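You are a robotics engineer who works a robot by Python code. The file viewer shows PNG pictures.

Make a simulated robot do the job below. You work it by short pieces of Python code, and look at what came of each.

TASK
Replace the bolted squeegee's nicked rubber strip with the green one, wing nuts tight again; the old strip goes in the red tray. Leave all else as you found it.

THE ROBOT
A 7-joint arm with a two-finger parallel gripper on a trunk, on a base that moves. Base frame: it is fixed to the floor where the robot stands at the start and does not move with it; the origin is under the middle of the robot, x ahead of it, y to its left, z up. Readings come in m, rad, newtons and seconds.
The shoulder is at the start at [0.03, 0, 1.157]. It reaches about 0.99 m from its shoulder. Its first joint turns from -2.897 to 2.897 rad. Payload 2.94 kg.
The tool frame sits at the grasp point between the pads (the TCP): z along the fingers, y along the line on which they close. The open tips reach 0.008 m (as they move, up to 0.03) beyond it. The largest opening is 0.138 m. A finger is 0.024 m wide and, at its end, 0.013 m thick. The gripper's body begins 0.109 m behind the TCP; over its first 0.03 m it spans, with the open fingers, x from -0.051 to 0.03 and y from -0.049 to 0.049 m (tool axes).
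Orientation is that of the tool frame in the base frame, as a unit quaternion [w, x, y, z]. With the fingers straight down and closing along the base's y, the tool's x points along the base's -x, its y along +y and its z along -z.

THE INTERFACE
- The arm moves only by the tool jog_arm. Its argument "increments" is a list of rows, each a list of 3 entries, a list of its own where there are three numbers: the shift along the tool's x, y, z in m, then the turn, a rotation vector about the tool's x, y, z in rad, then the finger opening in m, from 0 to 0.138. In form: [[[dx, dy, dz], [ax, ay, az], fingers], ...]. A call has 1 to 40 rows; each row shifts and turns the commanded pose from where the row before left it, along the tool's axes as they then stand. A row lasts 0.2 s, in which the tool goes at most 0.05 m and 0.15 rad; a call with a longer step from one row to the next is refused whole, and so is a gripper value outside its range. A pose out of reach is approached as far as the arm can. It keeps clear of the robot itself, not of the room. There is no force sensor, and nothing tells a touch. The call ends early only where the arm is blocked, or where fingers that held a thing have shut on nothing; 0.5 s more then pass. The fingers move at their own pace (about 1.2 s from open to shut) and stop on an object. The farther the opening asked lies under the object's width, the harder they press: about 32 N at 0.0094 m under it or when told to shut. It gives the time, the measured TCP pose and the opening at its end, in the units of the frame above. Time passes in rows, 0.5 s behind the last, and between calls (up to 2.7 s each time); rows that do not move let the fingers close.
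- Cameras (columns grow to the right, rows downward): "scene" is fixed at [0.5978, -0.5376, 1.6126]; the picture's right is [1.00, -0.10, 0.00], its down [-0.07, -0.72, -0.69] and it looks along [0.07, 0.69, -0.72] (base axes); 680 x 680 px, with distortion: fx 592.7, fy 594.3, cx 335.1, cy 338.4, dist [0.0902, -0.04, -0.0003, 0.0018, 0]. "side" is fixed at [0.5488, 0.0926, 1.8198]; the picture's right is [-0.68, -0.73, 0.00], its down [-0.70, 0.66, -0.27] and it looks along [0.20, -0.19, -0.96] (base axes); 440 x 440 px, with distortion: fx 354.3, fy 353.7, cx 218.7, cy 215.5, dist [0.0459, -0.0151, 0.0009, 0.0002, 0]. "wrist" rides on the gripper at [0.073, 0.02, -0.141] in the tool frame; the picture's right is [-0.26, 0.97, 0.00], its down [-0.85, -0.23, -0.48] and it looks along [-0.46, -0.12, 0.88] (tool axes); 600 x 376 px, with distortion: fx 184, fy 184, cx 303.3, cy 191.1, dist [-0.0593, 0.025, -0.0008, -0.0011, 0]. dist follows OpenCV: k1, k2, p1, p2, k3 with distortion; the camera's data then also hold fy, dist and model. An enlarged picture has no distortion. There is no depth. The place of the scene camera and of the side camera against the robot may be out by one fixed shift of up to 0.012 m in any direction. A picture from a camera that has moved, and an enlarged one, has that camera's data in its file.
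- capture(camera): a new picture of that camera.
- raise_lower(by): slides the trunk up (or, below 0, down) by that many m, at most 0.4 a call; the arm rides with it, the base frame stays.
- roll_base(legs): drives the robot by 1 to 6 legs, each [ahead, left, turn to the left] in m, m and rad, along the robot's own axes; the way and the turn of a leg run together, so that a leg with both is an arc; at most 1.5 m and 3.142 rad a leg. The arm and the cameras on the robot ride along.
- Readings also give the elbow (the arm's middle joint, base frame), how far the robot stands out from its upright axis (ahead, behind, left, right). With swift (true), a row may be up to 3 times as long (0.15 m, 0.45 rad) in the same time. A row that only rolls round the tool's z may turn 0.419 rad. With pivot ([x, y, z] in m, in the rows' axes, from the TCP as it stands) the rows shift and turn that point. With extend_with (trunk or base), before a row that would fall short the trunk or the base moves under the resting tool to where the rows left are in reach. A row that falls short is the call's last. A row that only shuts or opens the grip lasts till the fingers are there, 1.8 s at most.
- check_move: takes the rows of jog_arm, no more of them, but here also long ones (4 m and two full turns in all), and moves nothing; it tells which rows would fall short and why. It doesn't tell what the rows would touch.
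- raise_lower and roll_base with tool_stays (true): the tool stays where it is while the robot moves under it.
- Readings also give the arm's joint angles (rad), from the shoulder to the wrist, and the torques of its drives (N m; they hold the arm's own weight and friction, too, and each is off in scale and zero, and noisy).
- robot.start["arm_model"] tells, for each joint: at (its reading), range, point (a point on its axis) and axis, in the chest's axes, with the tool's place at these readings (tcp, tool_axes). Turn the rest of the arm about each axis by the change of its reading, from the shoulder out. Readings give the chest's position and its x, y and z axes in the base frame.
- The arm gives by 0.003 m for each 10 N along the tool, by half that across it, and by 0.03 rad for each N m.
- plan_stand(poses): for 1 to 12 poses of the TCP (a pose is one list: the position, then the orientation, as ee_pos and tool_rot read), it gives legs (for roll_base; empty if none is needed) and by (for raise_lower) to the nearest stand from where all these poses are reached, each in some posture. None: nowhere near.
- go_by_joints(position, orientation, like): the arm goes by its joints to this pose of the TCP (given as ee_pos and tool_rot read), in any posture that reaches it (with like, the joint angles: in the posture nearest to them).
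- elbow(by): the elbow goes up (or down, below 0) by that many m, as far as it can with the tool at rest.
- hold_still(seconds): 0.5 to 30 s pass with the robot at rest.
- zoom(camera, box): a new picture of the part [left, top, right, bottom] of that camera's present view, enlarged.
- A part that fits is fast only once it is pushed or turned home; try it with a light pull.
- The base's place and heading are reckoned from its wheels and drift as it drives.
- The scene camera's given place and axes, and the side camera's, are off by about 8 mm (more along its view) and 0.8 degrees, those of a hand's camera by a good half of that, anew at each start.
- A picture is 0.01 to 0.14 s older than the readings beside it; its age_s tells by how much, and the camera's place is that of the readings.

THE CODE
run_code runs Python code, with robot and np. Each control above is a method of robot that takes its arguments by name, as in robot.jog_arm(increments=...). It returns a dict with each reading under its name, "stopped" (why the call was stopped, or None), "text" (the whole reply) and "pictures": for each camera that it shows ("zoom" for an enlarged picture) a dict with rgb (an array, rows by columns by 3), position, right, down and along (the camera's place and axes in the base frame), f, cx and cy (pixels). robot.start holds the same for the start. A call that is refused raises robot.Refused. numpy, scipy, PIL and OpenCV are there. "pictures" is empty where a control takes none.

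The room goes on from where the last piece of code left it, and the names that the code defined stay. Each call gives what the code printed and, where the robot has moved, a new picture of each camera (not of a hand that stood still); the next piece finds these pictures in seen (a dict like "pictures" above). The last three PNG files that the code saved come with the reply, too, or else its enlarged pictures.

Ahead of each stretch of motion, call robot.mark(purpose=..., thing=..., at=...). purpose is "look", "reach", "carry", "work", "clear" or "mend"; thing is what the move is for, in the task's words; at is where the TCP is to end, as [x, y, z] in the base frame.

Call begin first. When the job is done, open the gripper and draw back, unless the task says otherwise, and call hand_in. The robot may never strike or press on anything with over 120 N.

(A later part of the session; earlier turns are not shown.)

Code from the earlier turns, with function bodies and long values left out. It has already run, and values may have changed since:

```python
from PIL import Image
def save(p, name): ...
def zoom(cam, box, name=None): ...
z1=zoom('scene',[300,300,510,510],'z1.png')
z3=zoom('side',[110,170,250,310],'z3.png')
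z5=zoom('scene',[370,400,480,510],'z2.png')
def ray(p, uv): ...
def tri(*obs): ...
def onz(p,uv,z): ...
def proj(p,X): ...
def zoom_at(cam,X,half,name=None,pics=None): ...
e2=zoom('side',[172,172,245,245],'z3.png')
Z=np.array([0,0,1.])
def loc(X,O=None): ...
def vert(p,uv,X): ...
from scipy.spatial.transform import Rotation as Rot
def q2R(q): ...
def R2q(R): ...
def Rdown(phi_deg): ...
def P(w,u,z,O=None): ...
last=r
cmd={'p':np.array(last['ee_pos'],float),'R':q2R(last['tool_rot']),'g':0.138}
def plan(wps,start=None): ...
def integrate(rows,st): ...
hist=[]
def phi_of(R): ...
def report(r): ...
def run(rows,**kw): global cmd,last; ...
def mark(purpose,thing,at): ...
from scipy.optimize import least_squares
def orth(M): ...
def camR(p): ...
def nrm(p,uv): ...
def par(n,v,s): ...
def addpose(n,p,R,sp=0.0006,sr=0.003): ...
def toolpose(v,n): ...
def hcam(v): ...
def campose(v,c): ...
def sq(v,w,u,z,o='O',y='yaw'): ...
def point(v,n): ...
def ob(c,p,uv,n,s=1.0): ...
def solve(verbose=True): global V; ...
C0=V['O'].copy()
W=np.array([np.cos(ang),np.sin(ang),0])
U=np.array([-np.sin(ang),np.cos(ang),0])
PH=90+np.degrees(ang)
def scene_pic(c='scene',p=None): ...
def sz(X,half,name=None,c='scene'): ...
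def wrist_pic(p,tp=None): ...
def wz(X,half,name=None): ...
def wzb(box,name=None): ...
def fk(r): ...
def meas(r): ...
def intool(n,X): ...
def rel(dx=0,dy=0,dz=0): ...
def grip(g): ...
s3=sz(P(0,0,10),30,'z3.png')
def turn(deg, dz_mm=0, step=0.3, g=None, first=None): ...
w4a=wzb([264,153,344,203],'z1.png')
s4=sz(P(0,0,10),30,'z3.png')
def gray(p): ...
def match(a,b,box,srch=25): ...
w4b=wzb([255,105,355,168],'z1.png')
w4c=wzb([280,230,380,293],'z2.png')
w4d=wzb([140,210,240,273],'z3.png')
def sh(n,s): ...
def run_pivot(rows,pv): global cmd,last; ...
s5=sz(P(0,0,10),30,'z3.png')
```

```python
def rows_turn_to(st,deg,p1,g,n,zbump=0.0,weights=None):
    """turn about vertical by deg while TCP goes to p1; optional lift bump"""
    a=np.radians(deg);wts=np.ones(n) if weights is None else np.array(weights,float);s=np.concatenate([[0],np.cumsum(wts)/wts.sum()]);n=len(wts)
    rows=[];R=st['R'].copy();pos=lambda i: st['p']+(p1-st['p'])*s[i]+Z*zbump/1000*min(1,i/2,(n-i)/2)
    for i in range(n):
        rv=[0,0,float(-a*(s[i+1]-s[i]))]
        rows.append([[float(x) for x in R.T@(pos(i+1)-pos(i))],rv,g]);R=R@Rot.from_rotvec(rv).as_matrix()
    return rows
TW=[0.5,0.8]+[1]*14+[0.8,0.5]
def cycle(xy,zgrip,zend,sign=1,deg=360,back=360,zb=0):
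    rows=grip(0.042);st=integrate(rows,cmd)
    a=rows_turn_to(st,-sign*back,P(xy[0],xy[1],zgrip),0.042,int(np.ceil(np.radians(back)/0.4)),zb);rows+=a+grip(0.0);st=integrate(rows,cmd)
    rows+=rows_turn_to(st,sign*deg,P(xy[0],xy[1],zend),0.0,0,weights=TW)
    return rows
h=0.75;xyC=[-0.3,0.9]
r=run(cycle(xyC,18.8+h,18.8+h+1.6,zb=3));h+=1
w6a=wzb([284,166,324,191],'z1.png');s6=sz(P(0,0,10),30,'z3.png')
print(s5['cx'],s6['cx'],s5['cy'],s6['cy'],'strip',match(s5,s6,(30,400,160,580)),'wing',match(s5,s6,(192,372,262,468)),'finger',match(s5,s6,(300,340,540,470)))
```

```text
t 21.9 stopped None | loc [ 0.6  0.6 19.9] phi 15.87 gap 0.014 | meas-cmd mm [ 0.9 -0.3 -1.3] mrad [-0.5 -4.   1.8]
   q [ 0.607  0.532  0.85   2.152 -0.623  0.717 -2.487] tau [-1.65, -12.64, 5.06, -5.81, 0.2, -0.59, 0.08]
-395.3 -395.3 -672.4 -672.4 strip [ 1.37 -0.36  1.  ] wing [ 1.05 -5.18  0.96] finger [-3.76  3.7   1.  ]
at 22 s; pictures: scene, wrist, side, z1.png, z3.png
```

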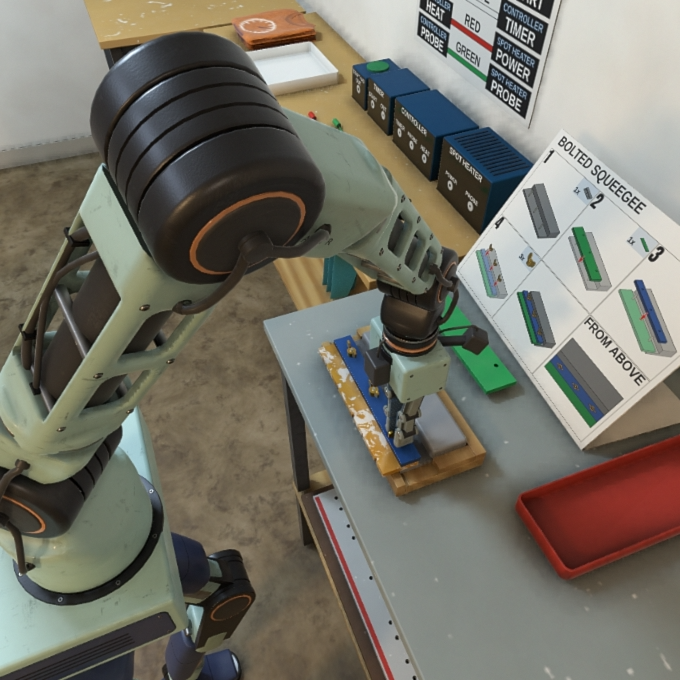

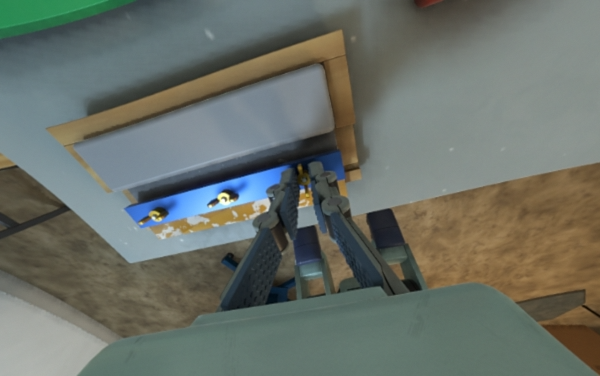

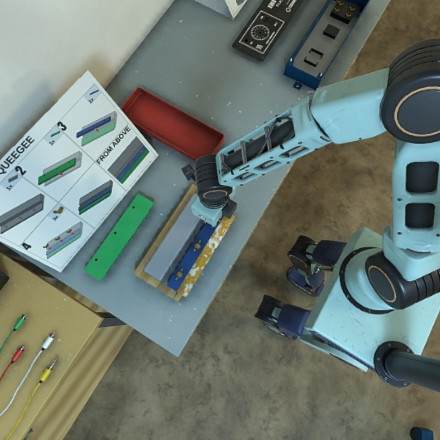

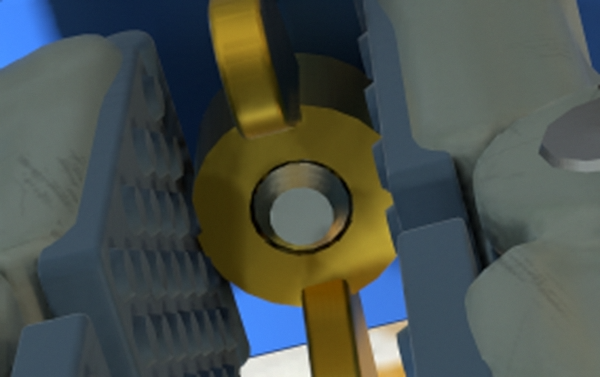

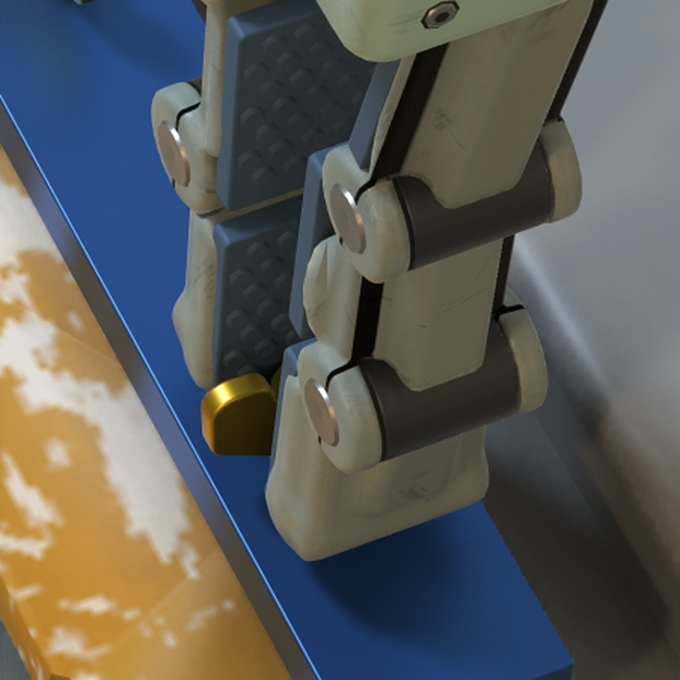

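```python
boxC=None
def sbox(X,half):
    u,v=proj(scene_pic(),X)[0];return [int(round(u-half)),int(round(v-half)),int(round(u-half))+2*half,int(round(v-half))+2*half]
boxC=sbox(P(0,0,10),30);print(boxC)
prev=s6;wb=np.array([193,367,263,463]);xyC=[-0.5,0.9];logC=[(h,s6,w6a)]
for k in range(3):
    r=run(cycle(xyC,18.8+h,18.8+h+1.8,zb=max(0,3-h)));h+=1
    s=zoom('scene',boxC,'z3.png');w=wzb([284,166,324,191],'z1.png');logC.append((h,s,w))
    a=match(prev,s,(30,400,160,580));b=match(prev,s,tuple(wb));rise=-(b[1]-a[1])/4.58
    print('h',h,'strip',a,'wing',b,'rise %.2f'%rise)
    wb=wb+np.round([b[0],b[1],b[0],b[1]]).astype(int);prev=s
    if r['stopped'] or abs(rise-1.03)>0.3 or abs(r['finger_gap']-0.014)>0.001: break
```

```text
[370, 398, 430, 458]
t 31.0 stopped None | loc [ 0.5  0.8 21.3] phi 15.87 gap 0.014 | meas-cmd mm [ 1.  -0.1 -1.1] mrad [-0.3 -2.   1.8]
   q [ 0.581  0.511  0.815  2.15  -0.583  0.709 -2.524] tau [-0.8, -12.97, 4.19, -5.9, -0.09, -0.14, 0.07]
h 2.75 strip [ 4.27 -0.18  1.  ] wing [ 4.58 -5.49  0.98] rise 1.16
t 40.1 stopped None | loc [ 0.7 -0.2 23.4] phi 16.33 gap 0.014 | meas-cmd mm [ 1.2 -1.1  0. ] mrad [-2.   0.3  9.7]
   q [ 0.56   0.499  0.789  2.149 -0.555  0.707 -2.553] tau [-2.04, -12.45, 4.83, -6.5, 0.14, -0.61, 0.13]
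h 3.75 strip [-0.23  0.14  1.  ] wing [-0.26 -5.34  0.99] rise 1.20
t 49.1 stopped None | loc [-1.   1.2 24. ] phi 15.98 gap 0.014 | meas-cmd mm [-0.5  0.3 -0.4] mrad [0.8 5.9 3.8]
   q [ 0.564  0.497  0.792  2.143 -0.541  0.714 -2.56 ] tau [-1.64, -12.75, 3.81, -6.0, -0.01, -0.57, 0.16]
h 4.75 strip [-2.73 -0.24  1.  ] wing [-0.84 -8.92  0.99] rise 1.90
at 49 s; pictures: scene, wrist, side, z3.png, z1.png
```

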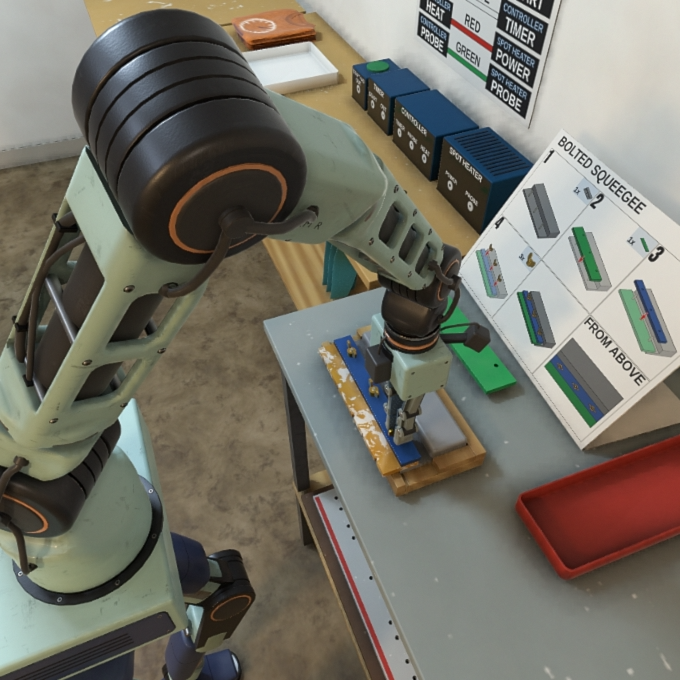

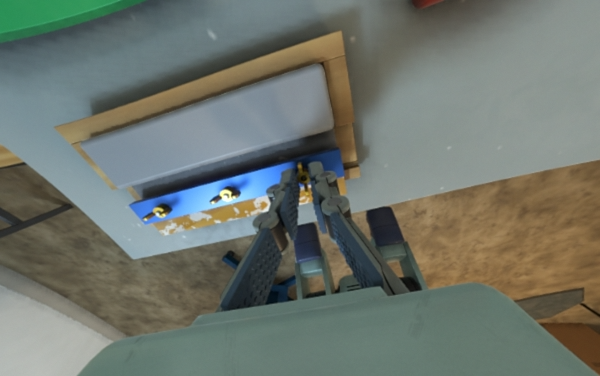

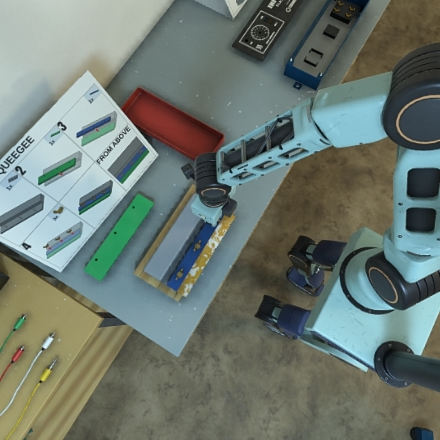

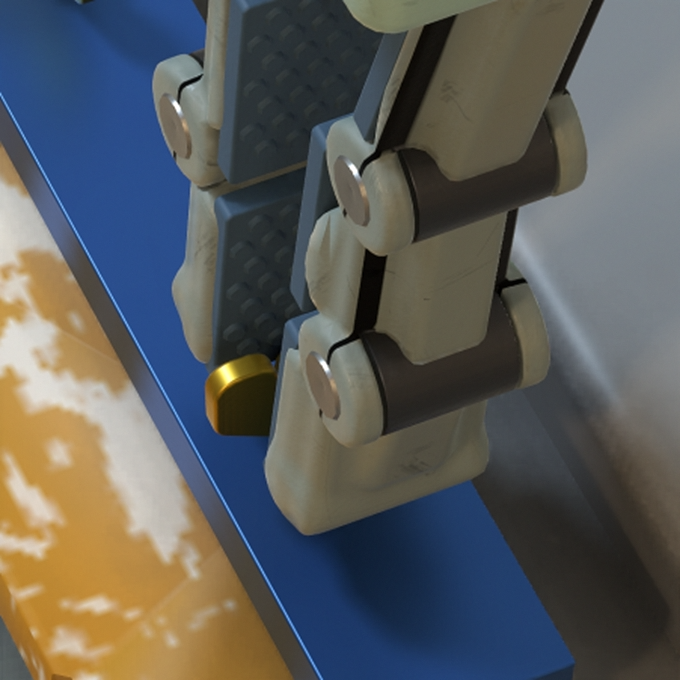

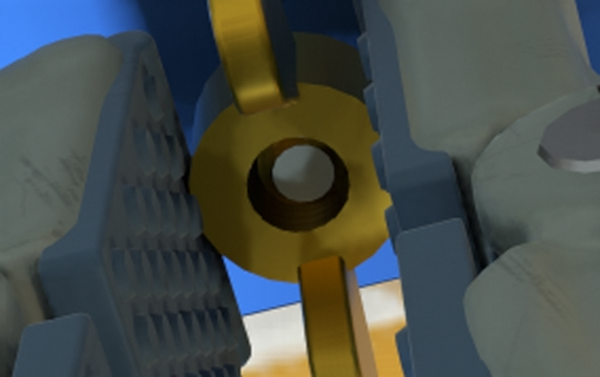

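```python
r=run(plan([(cmd['p']+Z*0.002,None,None,0.001)]))
s=zoom('scene',boxC,'z3.png');w=wzb([284,166,324,191]);logC.append((h,s,w))
a=match(prev,s,(30,400,160,580));b=match(prev,s,tuple(wb));print(a,b,-(b[1]-a[1])/4.58)
def sheet(ims,cols,name):
    ims=list(ims)
    while len(ims)%cols: ims.append(np.zeros_like(ims[0]))
    Image.fromarray(np.vstack([np.hstack(ims[i:i+cols]) for i in range(0,len(ims),cols)]).astype(np.uint8)).save(name)
sheet([x[2]['rgb'][:,150:450] for x in logC],3,'z1.png')
```

```text
t 49.9 stopped None | loc [ 1.   0.9 27.4] phi 15.74 gap 0.014 | meas-cmd mm [ 1.5 -0.   1. ] mrad [-1.4  4.2 -0.5]
   q [ 0.564  0.494  0.792  2.142 -0.539  0.717 -2.559] tau [-2.11, -11.8, 3.97, -6.32, 0.1, -0.51, 0.18]
[-0.01  0.01  1.  ] [ 1.29 -9.23  1.  ] 2.017467248908297
at 50 s; pictures: scene, wrist, side, z3.png, z1.png
```

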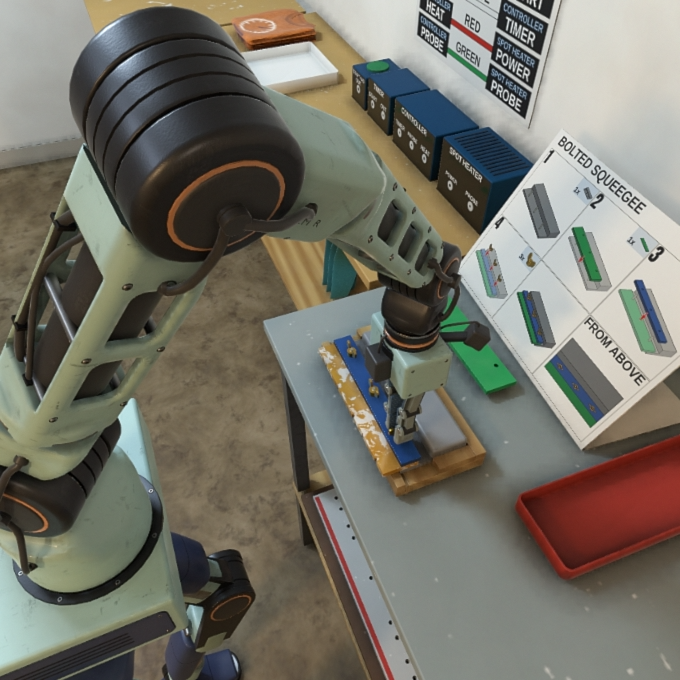

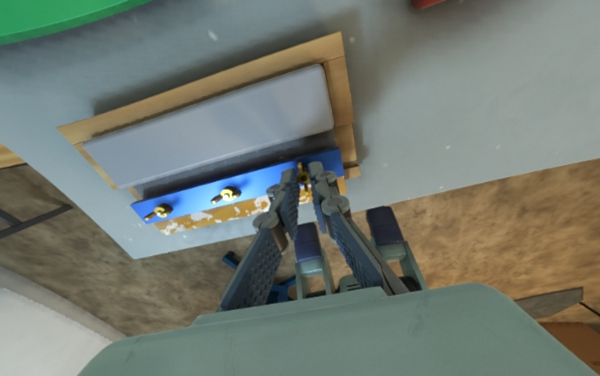

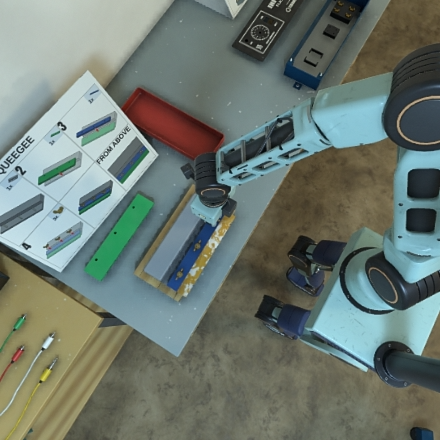

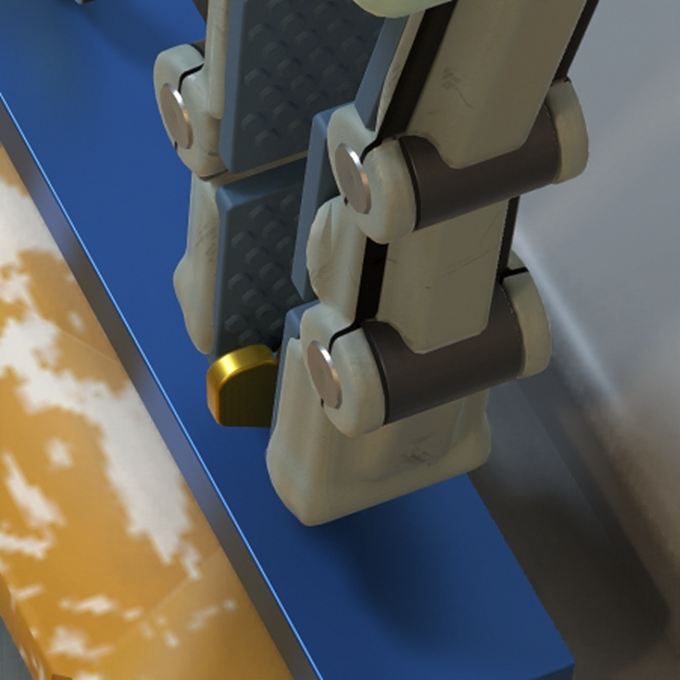

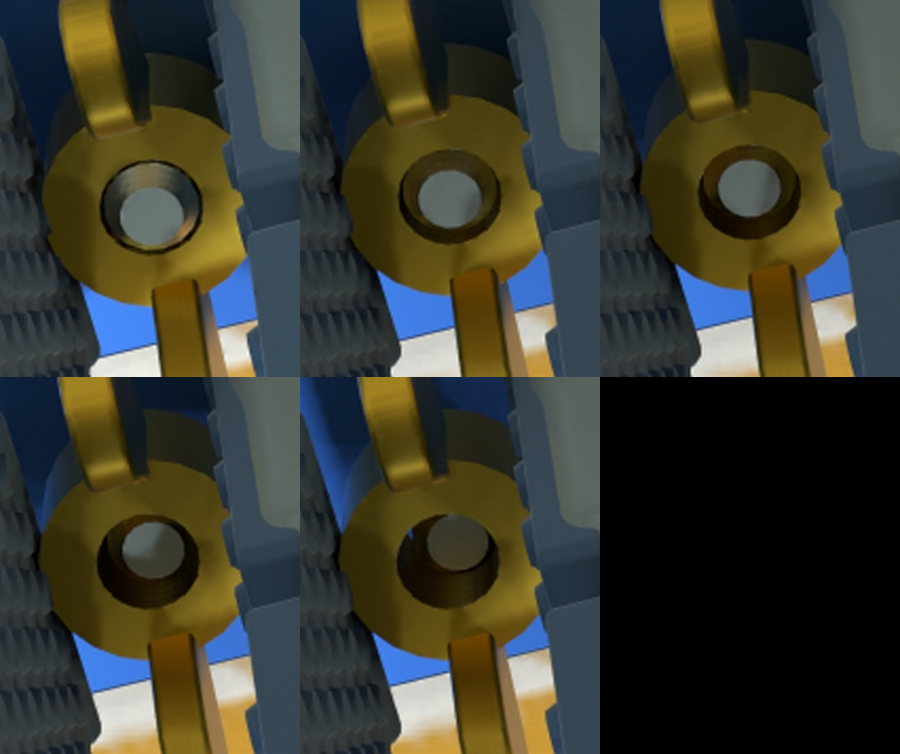

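```python
def cal(p,c):
    p=dict(p);o,R=campose(V,c);p.update(position=o,right=R[:,0],down=R[:,1],along=R[:,2]);return p
for obs in [((cal(z1,'scene'),(531,320)),(cal(z3,'side'),(160,140)),(cal(w4d,'p4'),(480,60))),((cal(z1,'scene'),(667,459)),(cal(e2,'side'),(14,77))),((cal(z1,'scene'),(604,566)),(cal(e2,'side'),(154,72)))]:
    X,e=tri(*obs);print(loc(X),e)
X,e=tri((cal(z5,'scene'),(167,543)),(cal(e2,'side'),(380,225)));print(loc(X),(vert(cal(z5,'scene'),(164,598),X)-C0[2])*1000)
mark('carry','wing nut',P(10,-115,-25))
r=run(plan([(cmd['p']+Z*0.010,None,None,0.005),(P(0,-3,48),None,None,0.012),(P(6,-80,42),Rdown(PH+215),None,0.02),(P(10,-112,12),Rdown(PH+188),None,0.02),(P(10,-115,-14),Rdown(PH+180),None,0.012)]))
w7=wzb([264,153,344,203],'z1.png');s7=sz(P(10,-115,-45),40,'z3.png');w7b=wzb([200,60,400,185],'z2.png')
```

```text
[145.   54.9 -59.9] [9.197221920069918e-05, 0.0002837165231125973, 0.0003370976101051999]
[161.8 -39.3 -59.4] [0.00012158100242966742, 0.0001215810024296348]
[105.4 -76.5 -59.7] [9.007646159492803e-05, 9.007646159525561e-05]
[-30.  -59.3 -34.4] -58.79070357075633
t 53.8 stopped None | loc [  11.3 -115.2  -14.8] phi 285.94 gap 0.014 | meas-cmd mm [ 1.3 -0.2 -0.8] mrad [ 5.6 -0.8  3. ]
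   q [ 0.487  0.518  0.36   2.11  -0.325  0.564 -1.477] tau [-0.83, -14.88, 1.49, -4.94, -0.17, -0.02, 0.09]
at 54 s; pictures: scene, wrist, side, z1.png, z3.png, z2.png
```

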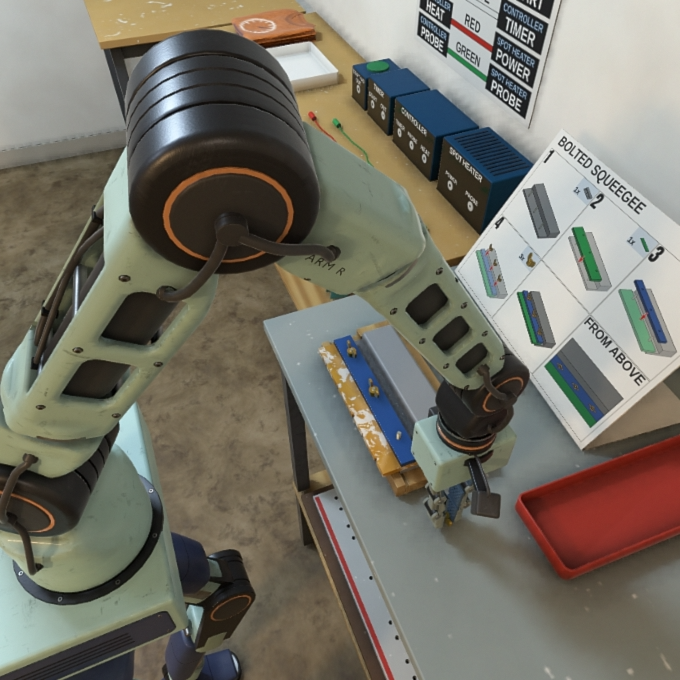

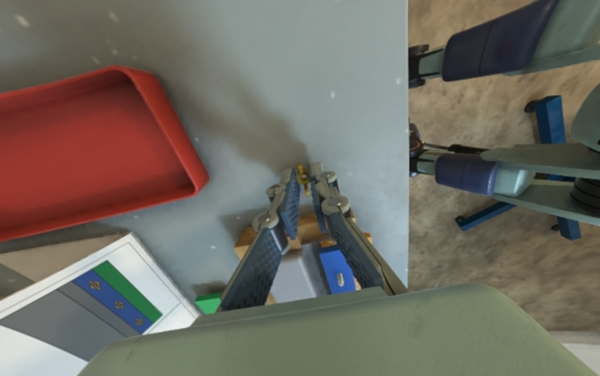

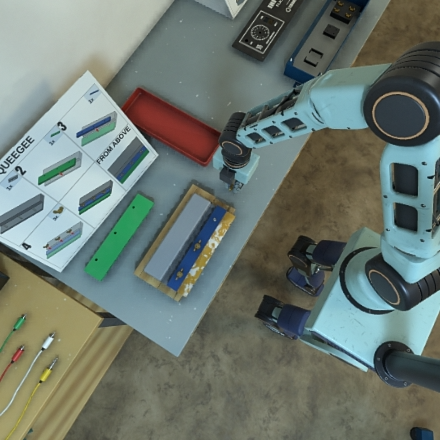

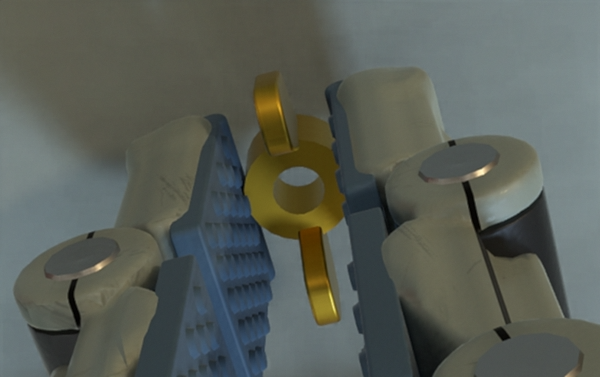

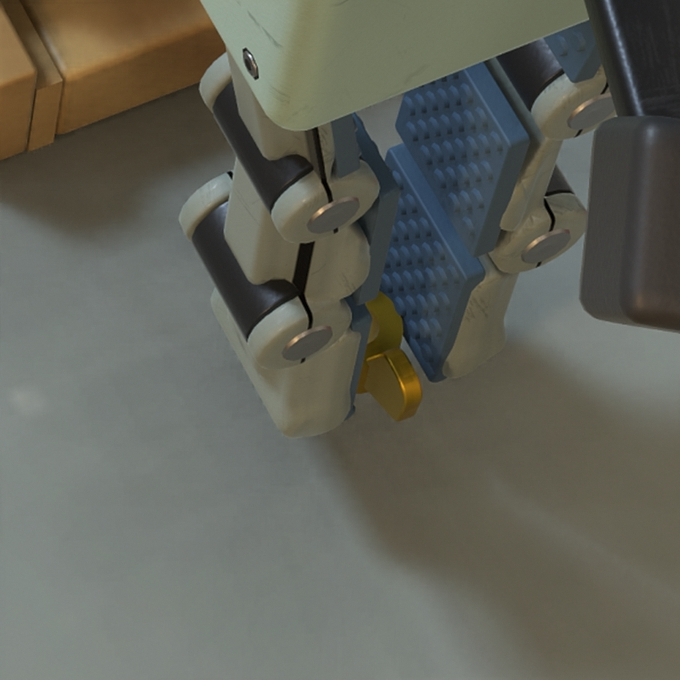

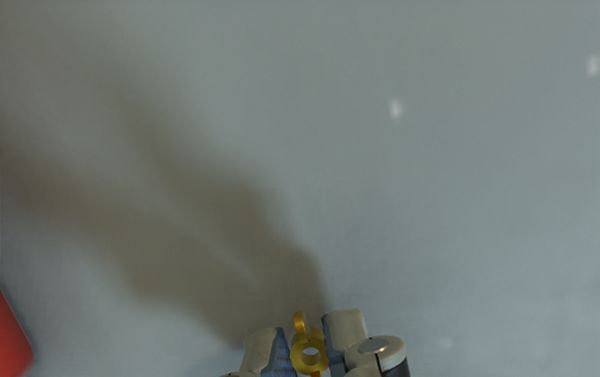

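```python
r=run(plan([(P(10,-115,-24),None,None,0.006),(P(10,-115,-27.9),None,None,0.002)])+grip(0.0)+grip(0.028))
park={'C':dict(cmd)}
w8=wzb([264,153,344,203]);s8=sz(P(10,-115,-45),40)
xyB=[-0.2,86.0]
mark('reach','wing nut',P(*xyB,18.8))
rows=plan([(P(10,-115,-2),None,None,0.013),(P(8,-100,45),Rdown(PH+150),None,0.03),(P(2,20,62),Rdown(PH+60),None,0.03,0.148),(P(*xyB,48),Rdown(PH),None,0.03,0.148),(P(*xyB,26),None,None,0.011),(P(*xyB,18.8),None,None,0.005)])
print(len(rows));r=run(rows)
w9=wzb([264,153,344,203],'z1.png');w9b=wz(P(0,171,-1),40,'z2.png');w9c=wz(P(0,0.8,-1),40,'z3.png')
```

```text
t 55.4 stopped None | loc [  11.  -114.7  -27.2] phi 286.10 gap 0.028 | meas-cmd mm [1.  0.3 0.7] mrad [ 4.  -2.   5.8]
   q [ 0.468  0.55   0.339  2.11  -0.346  0.532 -1.457] tau [-0.75, -14.75, 2.19, -4.3, 0.02, -0.05, 0.14]
29
t 61.4 stopped None | loc [ 0.3 85.7 18.5] phi 105.78 gap 0.028 | meas-cmd mm [ 0.5 -0.3 -0.3] mrad [6.  2.  0.2]
   q [-0.433  0.421 -0.138  2.091  0.103  0.635  1.785] tau [-0.63, -14.35, -0.29, -5.29, -0.06, -0.06, 0.11]
at 61 s; pictures: scene, wrist, side, z1.png, z2.png, z3.png
```

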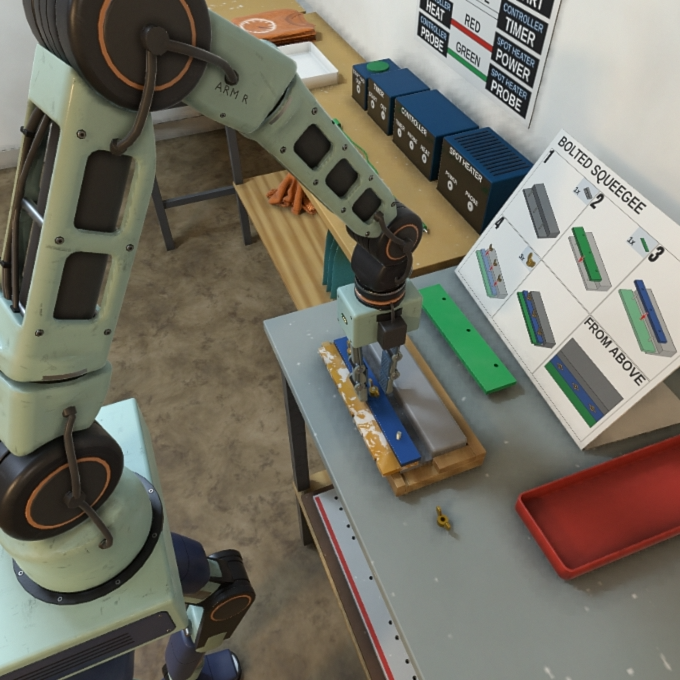

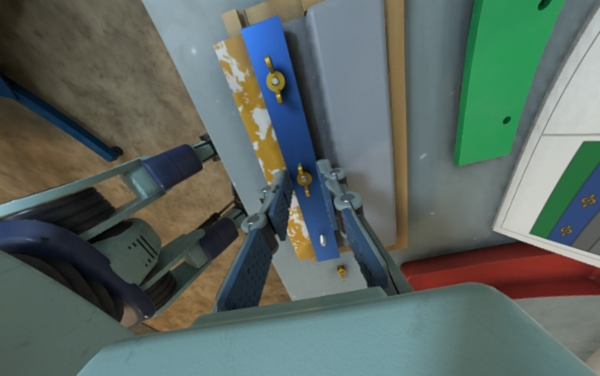

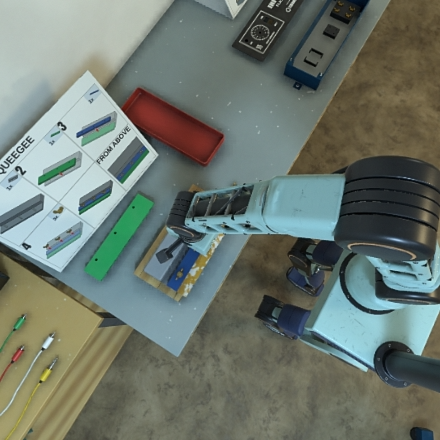

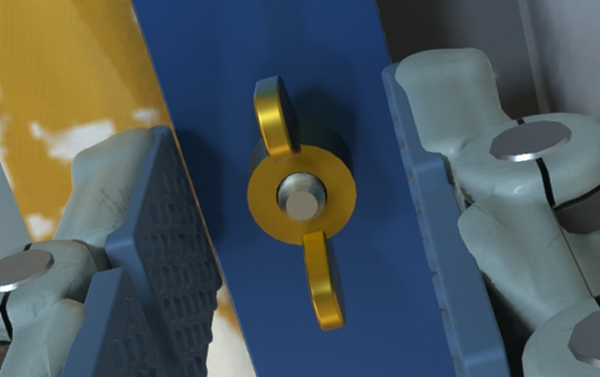

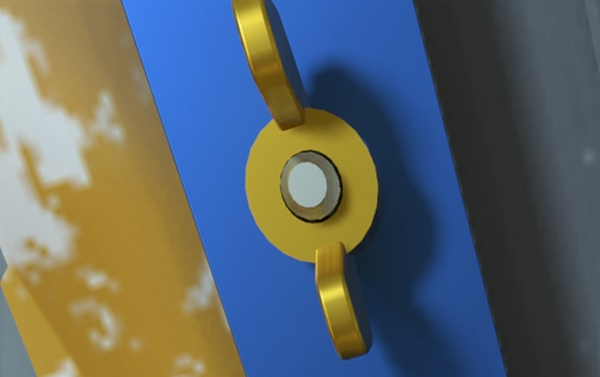

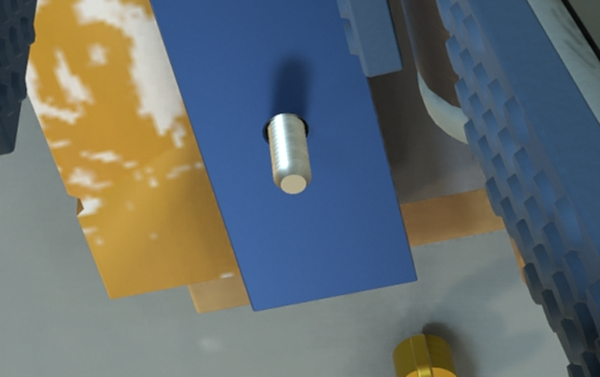

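```python
def tray_(p,uv):
    t,Rc=hcam(V);d=Rc@np.append(nrm(p,uv),1);return t*1000,d
def tool_on(p,uv,z):
    o,d=tray_(p,uv);return o+d*(z-o[2])/d[2]
def tproj(p,X):
    t,Rc=hcam(V);c=Rc.T@(np.array(X)/1000-t);return np.array([p['cx'],p['cy']])+p['f']*c[:2]/c[2]
SP=V['sp'][0]*1000;BE=V['be'][0]*1000;BW=V['bw'][0]*1000;SF=V['sf'][0]*1000;SB=V['sb'][0]*1000;BH=V['bh'][0]*1000
def pnp(obs,z0=20,tilt_sd=0.005,flip=False,zsd=100):
    """obs: (pic,uv,(w,u,zup)); returns origin in tool mm and rotvec mrad (tool axes)"""
    M=np.array([[0,1,0],[1,0,0],[0,0,-1.]])
    if flip: M=np.diag([-1,-1,1.])@M
    def f(x):
        R=Rot.from_rotvec(x[3:]).as_matrix()@M
        return np.concatenate([tproj(p,x[:3]+R@np.array(X))-uv for p,uv,X in obs]+[x[3:5]/tilt_sd,[(x[2]-z0)/zsd]])
    s=least_squares(f,[0,0,z0,0,0,0],x_scale=[1,1,1,.01,.01,.01]);print('pnp t',np.round(s.x[:3],2),'rot mrad',np.round(s.x[3:]*1000,1),'res',np.round(s.fun[:-3],1));return s.x
x=pnp([(w9,(302,205.5),(0,0,0)),(w9b,(308,184.5),(0,SP,0)),(w9c,(293.5,184),(0,-SP,0))])
tgt=rel(x[0],x[1],0);xyB=list(loc(tgt)[:2]);print(xyB)
assert np.hypot(x[0],x[1])<2
mark('work','wing nut',tgt)
rows=plan([(tgt,None,0.0,0.005)])+grip(0.0);st=integrate(rows,cmd)
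rows+=rows_turn_to(st,270,P(*xyB,18.8+1.2),0.0,0,weights=[.3,.45,.6,.8]+[1]*11+[.8,.5])
r=run(rows);h=0.8
boxB=sbox(P(0,85,10),30)
s=zoom('scene',boxB,'z3.png');w=wzb([284,166,324,191],'z1.png');logB=[(h,s,w)]
print(tproj(w,[0,0,22.5]))
```

```text
pnp t [-0.13  0.23 20.37] rot mrad [ 0.  -1.2  3.3] res [ 0.1  0.1 -0.1 -0.  -0.1 -0.1]
[np.float64(0.0), np.float64(85.9)]
t 66.1 stopped None | loc [ 0.3 85.  20.7] phi 16.21 gap 0.0141 | meas-cmd mm [ 0.3 -0.9  0.7] mrad [-0.3 -2.   7.7]
   q [ 0.483  0.648  0.984  2.091 -0.764  0.813 -2.183] tau [-0.27, -13.12, 4.88, -5.12, -0.34, -0.22, 0.07]
[300.9353 200.2814]
at 66 s; pictures: scene, wrist, side, z3.png, z1.png
```

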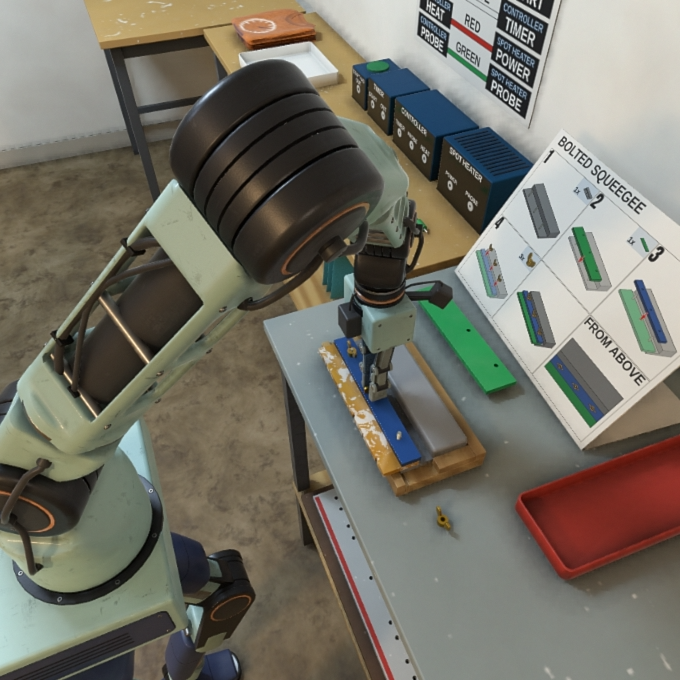

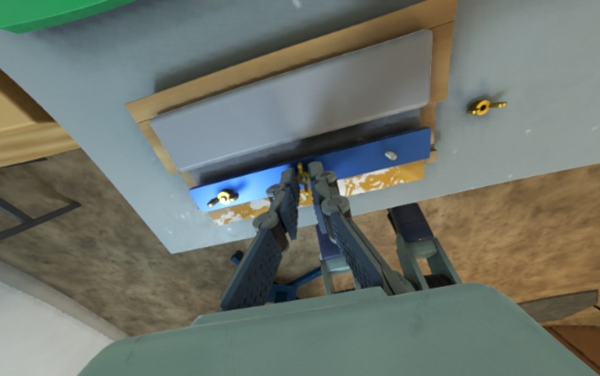

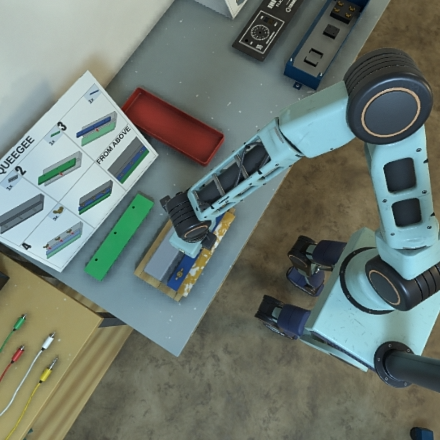

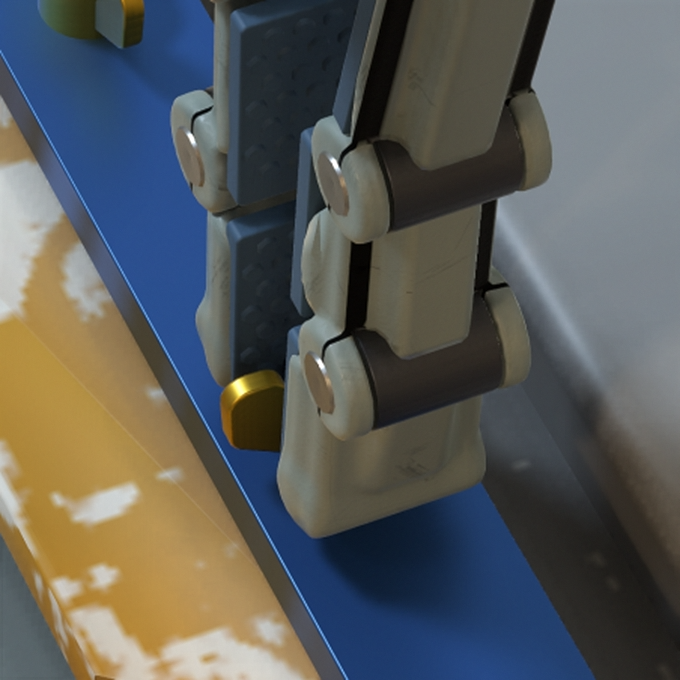

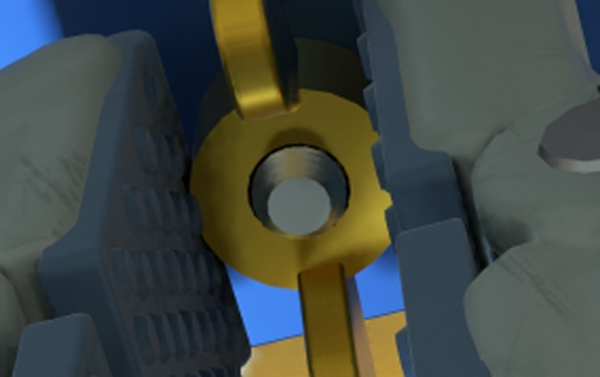

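```python
print(last['elbow'])
for ex in (0,15,30):
    print(ex,robot.check_move(increments=(turn(ex) if ex else [])+turn(-360,step=0.4)+turn(355-ex,step=0.4))['text'])
print(robot.check_move(increments=turn(-400,step=0.2))['text'])
```

```text
[0.6049, -0.2503, 1.4345]
0 every row is in reach
15 every row is in reach
30 every row is in reach
would fall short: row 35 (row 35: joint 7 at its end (1 is at the shoulder); short by 0.002 m and 0.052 rad; another posture of the arm reaches the last pose; with extend_with the robot looks for a place from which the rows are in reach)
at 66 s; pictures: scene, wrist, side
```

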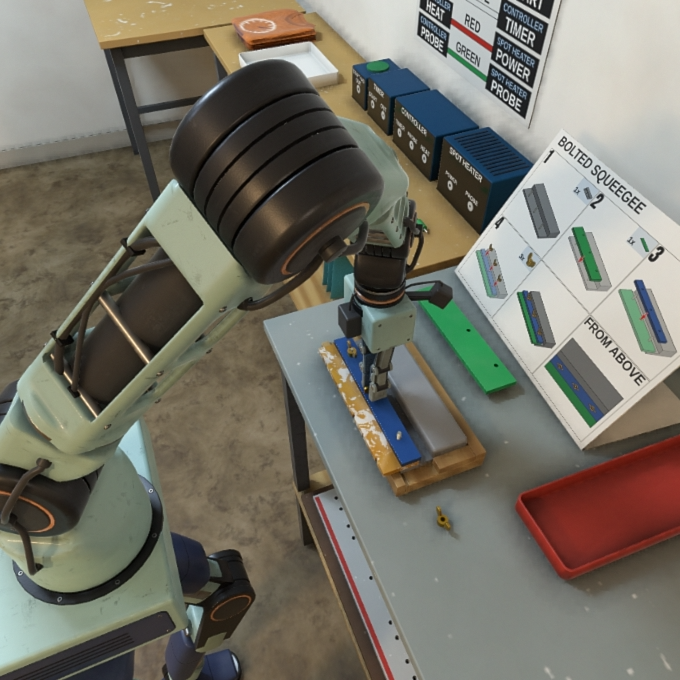

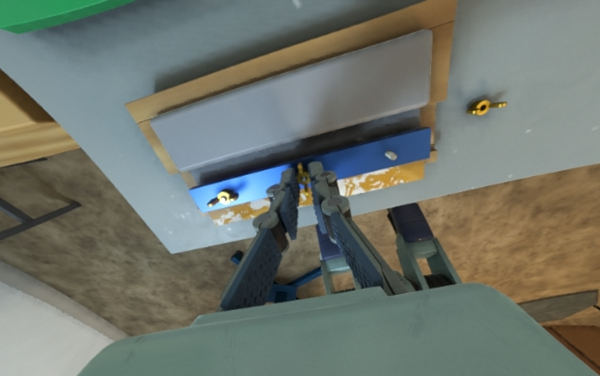

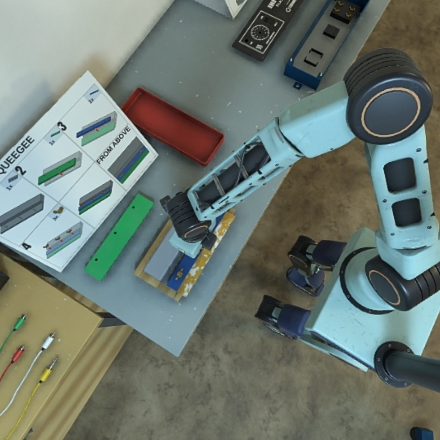

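```python
prev=s;wb=np.array([213,362,276,456]);wref=w
for k in range(4):
    r=run(cycle(xyB,18.5+h,18.5+h+(1.6 if k<3 else 2.2),zb=max(0,3-h)));h+=1.08
    s=zoom('scene',boxB,'z3.png');w=wzb([284,166,324,191]);logB.append((h,s,w))
    a=match(prev,s,(30,370,190,620));b=match(prev,s,tuple(wb));rise=-(b[1]-a[1])/4.75
    c=match(wref,w,(205,40,365,330),40)
    print('h',h,'strip',a,'wing',b,'rise %.2f'%rise,'hub',c)
    wb=wb+np.round([b[0],b[1],b[0],b[1]]).astype(int);prev=s
    if r['stopped'] or abs(rise-1.08)>0.35 or abs(r['finger_gap']-0.014)>0.001: break
sheet([x[2]['rgb'][:,150:450] for x in logB],3,'z1.png')
```

```text
t 75.3 stopped None | loc [ 0.6 86.  20.6] phi 15.87 gap 0.0141 | meas-cmd mm [ 0.6  0.1 -0.3] mrad [2.3 1.7 1.8]
   q [ 0.305  0.529  0.74   2.091 -0.539  0.721 -2.367] tau [-1.48, -13.82, 4.28, -6.93, -0.17, -0.59, 0.1]
h 1.8800000000000001 strip [ 0.4  -1.27  1.  ] wing [-0.75 -5.86  0.97] rise 0.97 hub [-2.74 -7.68  0.93]
t 84.1 stopped None | loc [ 0.4 85.6 23.2] phi 15.98 gap 0.0141 | meas-cmd mm [ 0.4 -0.3  1.2] mrad [-0.3 -2.   3.8]
   q [ 0.23   0.494  0.649  2.089 -0.466  0.702 -2.429] tau [-0.52, -13.13, 2.67, -5.43, -0.12, -0.11, 0.11]
h 2.96 strip [-0.4   0.27  1.  ] wing [-1.   -5.18  0.97] rise 1.15 hub [0.41 1.54 0.82]
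t 93.1 stopped None | loc [-0.3 85.8 24.5] phi 15.98 gap 0.0141 | meas-cmd mm [-0.3 -0.1  1.4] mrad [ 1.4 -4.2  3.8]
   q [ 0.197  0.476  0.606  2.091 -0.422  0.691 -2.466] tau [-0.33, -13.09, 2.62, -5.64, -0.22, -0.05, 0.1]
h 4.04 strip [-0.25  0.15  1.  ] wing [-0.48 -5.98  0.98] rise 1.29 hub [-1.84 -9.29  0.75]
t 102.1 stopped None | loc [ 1.6 85.8 25.5] phi 15.98 gap 0.0141 | meas-cmd mm [ 1.6 -0.1  0.8] mrad [-2.3 -1.7  3.8]
   q [ 0.169  0.464  0.574  2.086 -0.396  0.695 -2.491] tau [-0.7, -12.51, 2.54, -5.03, -0.12, 0.08, 0.2]
h 5.12 strip [-0.09  0.12  1.  ] wing [ 0.66 -8.32  0.99] rise 1.78 hub [-0.65 -5.57  0.69]
at 102 s; pictures: scene, wrist, side, z3.png, z1.png
```

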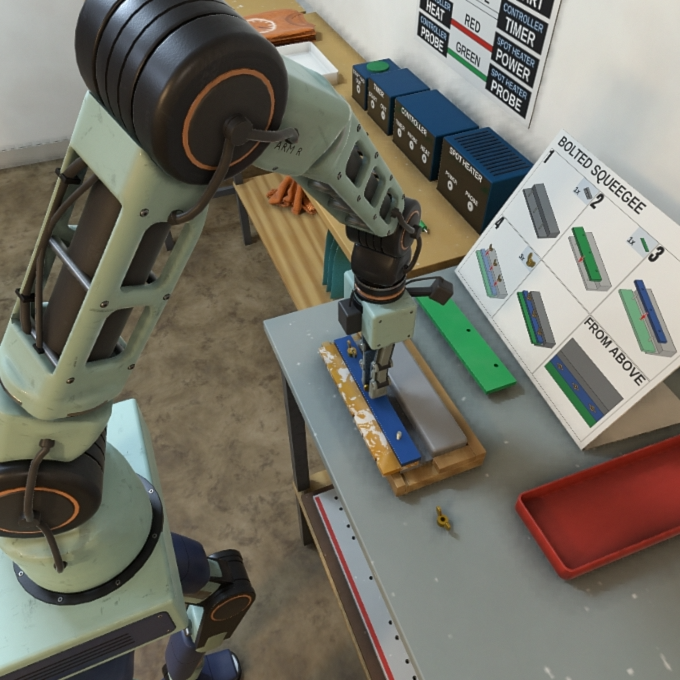

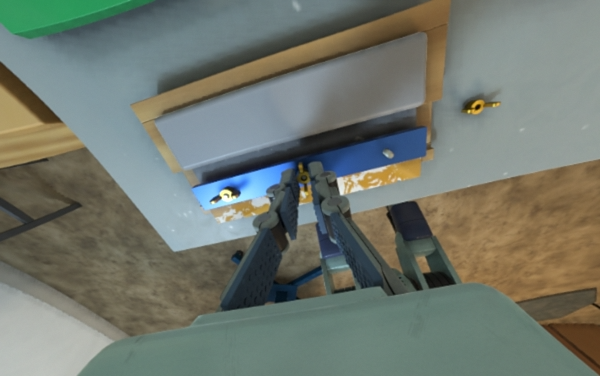

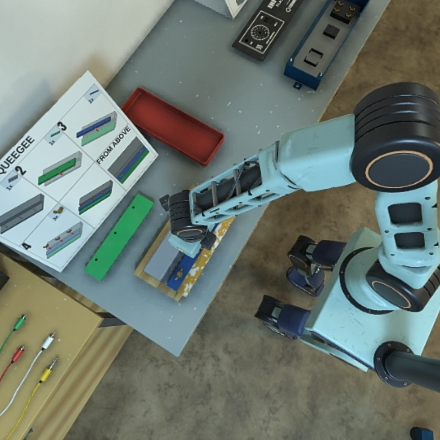

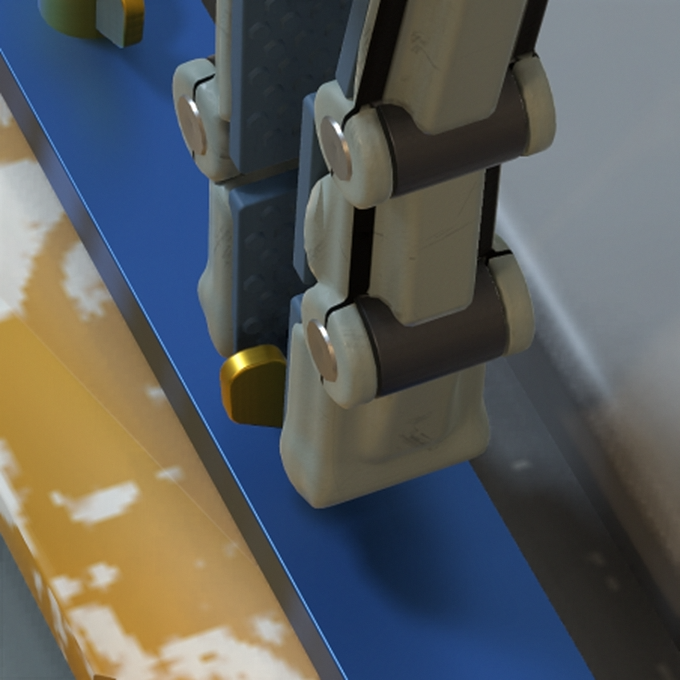

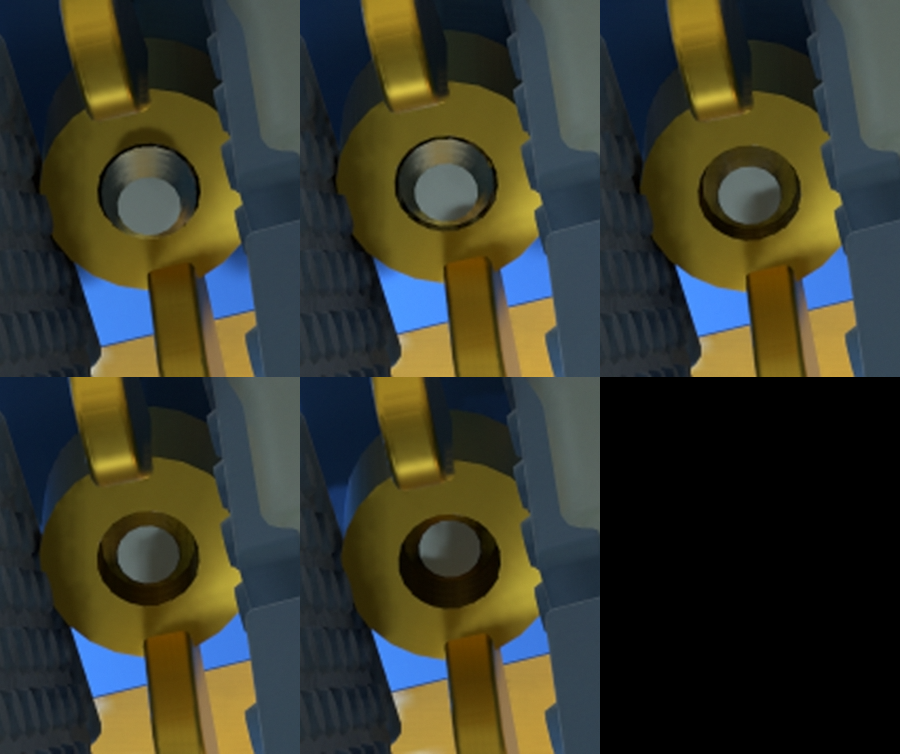

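```python
r=run(plan([(cmd['p']+Z*0.002,None,None,0.001)]))
s=zoom('scene',boxB);a=match(prev,s,(30,370,190,620));b=match(prev,s,tuple(wb));rise=-(b[1]-a[1])/4.75;print(a,b,rise)
assert rise>1.5
pk=(55,-115)
mark('carry','wing nut',P(*pk,-27.6))
r=run(plan([(cmd['p']+Z*0.010,None,None,0.005),(P(2,82,50),None,None,0.014),(P(45,-75,46),Rdown(PH+210),None,0.025),(P(55,-112,12),Rdown(PH+188),None,0.02),(P(*pk,-20),Rdown(PH+180),None,0.012)]))
print(loc(fk(last)[0],cmd['p']))
w7=wzb([264,153,344,203],'z1.png');s7=sz(P(*pk,-45),40,'z3.png')
for c,hh in hist: print(loc(c['p']),round(phi_of(c['R'])),loc(fk(hh)[0],c['p']),loc(np.array(hh['ee_pos']),c['p']),np.round(Rot.from_matrix(fk(hh)[1]@c['R'].T).as_rotvec()@np.stack([W,U,Z],1)*1000,1),hh['chest position'])
```

```text
t 102.8 stopped None | loc [ 0.3 86.7 28.3] phi 15.98 gap 0.0141 | meas-cmd mm [0.3 0.8 1.6] mrad [-2.3 -1.7  3.8]
   q [ 0.173  0.461  0.576  2.086 -0.391  0.7   -2.491] tau [-0.56, -13.34, 2.21, -5.21, -0.04, 0.04, 0.17]
[-0. -0.  1.] [-0.4  -9.26  1.  ] 1.9494736842105262
t 106.7 stopped None | loc [  56.7 -115.2  -18.1] phi 286.10 gap 0.0141 | meas-cmd mm [ 1.7 -0.2  1.9] mrad [0.4 2.8 5.8]
   q [ 0.288  0.585  0.161  1.948 -0.155  0.623 -1.616] tau [-0.95, -16.58, 0.95, -5.8, -0.25, 0.13, 0.05]
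[ 1.3 -0.3  1. ]
[ 0.1 15.3 80.5] 106 [-0.5  0.4 -0.8] [-0.3 -1.  -0.3] [-1.4  3.8 -4.3] [0.3436, -0.2354, 1.158]
[ 0.   0.  28.4] 106 [ 0.  -0.5 -1. ] [-0.1 -0.1 -2.3] [0.4 5.4 2.7] [0.3436, -0.2353, 1.158]
[-0.5  0.6 19.6] 106 [ 0.3  1.  -1. ] [ 1.3 -0.6  0. ] [-0.3  5.9 -4.5] [0.344, -0.2348, 1.1571]
[-0.5  0.6 20.4] 286 [ 1.3  0.  -1. ] [ 1.6 -0.6 -1.6] [-2.7 -1.2  3.6] [0.3441, -0.2351, 1.1571]
[ 0.5  1.5 20.9] 16 [ 0.6 -0.7 -1.5] [ 0.6 -0.9 -0.8] [-2.4  0.2  2.7] [0.3439, -0.235, 1.1571]
[-0.3  0.9 21.2] 16 [ 1.1  0.2 -1.8] [ 0.9 -0.3 -1.3] [-1.5 -2.9  2.5] [0.3443, -0.2351, 1.1571]
[-0.5  0.9 22.3] 16 [ 1.5  0.2 -0.7] [ 1.  -0.1 -1.1] [-2.1 -3.2  4.4] [0.3441, -0.2348, 1.1571]
[-0.5  0.9 23.3] 16 [ 0.4 -0.  -0.7] [ 1.2 -1.1  0. ] [-2.8  1.5  9.9] [0.3441, -0.235, 1.1573]
[-0.5  0.9 24.3] 16 [1.1 0.4 0.9] [-0.5  0.3 -0.4] [2.  4.3 2.9] [0.3441, -0.2351, 1.1576]
[-0.5  0.9 26.3] 16 [ 1.3 -0.  -0.1] [ 1.5 -0.   1. ] [-0.1  4.1  0.1] [0.344, -0.235, 1.1575]
[  10. -115.  -14.] 286 [ 1.2  0.6 -0.8] [ 1.3 -0.2 -0.8] [ 3.5 -2.2  5.6] [0.3441, -0.2349, 1.1576]
[  10.  -115.   -27.9] 286 [ 1.4  0.4 -0.7] [1.  0.3 0.7] [ 1.6 -2.1  4.3] [0.3439, -0.2349, 1.1575]
[-0.2 86.  18.8] 106 [0.9 0.2 0.7] [ 0.5 -0.3 -0.3] [4.7 0.8 2.9] [0.3441, -0.2348, 1.1576]
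[-0.  85.9 20. ] 16 [ 0.9 -0.1 -0.3] [ 0.3 -0.9  0.7] [ 0.8 -1.5  8.7] [0.3443, -0.2353, 1.1576]
[-0.  85.9 20.9] 16 [-0.1 -0.9 -0.9] [ 0.6  0.1 -0.3] [0.5 3.4 4.4] [0.3444, -0.2352, 1.1574]
[-0.  85.9 22. ] 16 [ 0.4 -1.6 -1. ] [ 0.4 -0.3  1.2] [-3.4 -1.5  6.1] [0.3439, -0.2362, 1.156]
[-0.  85.9 23.1] 16 [ 0.1 -1.2  0.1] [-0.3 -0.1  1.4] [ 1.2 -3.2  4.9] [0.3439, -0.2363, 1.1564]
[-0.  85.9 24.7] 16 [ 1.  -1.4  0.7] [ 1.6 -0.1  0.8] [-3.1 -3.3  8.1] [0.3439, -0.2363, 1.156]
[-0.  85.9 26.7] 16 [ 0.3 -2.3 -0.1] [0.3 0.8 1.6] [-3.3 -0.5  2. ] [0.3438, -0.2363, 1.156]
[  55. -115.  -20.] 286 [ 1.3 -0.3  1. ] [ 1.7 -0.2  1.9] [-1.   2.9 11.4] [0.3439, -0.2362, 1.156]
at 107 s; pictures: scene, wrist, side, z1.png, z3.png
```

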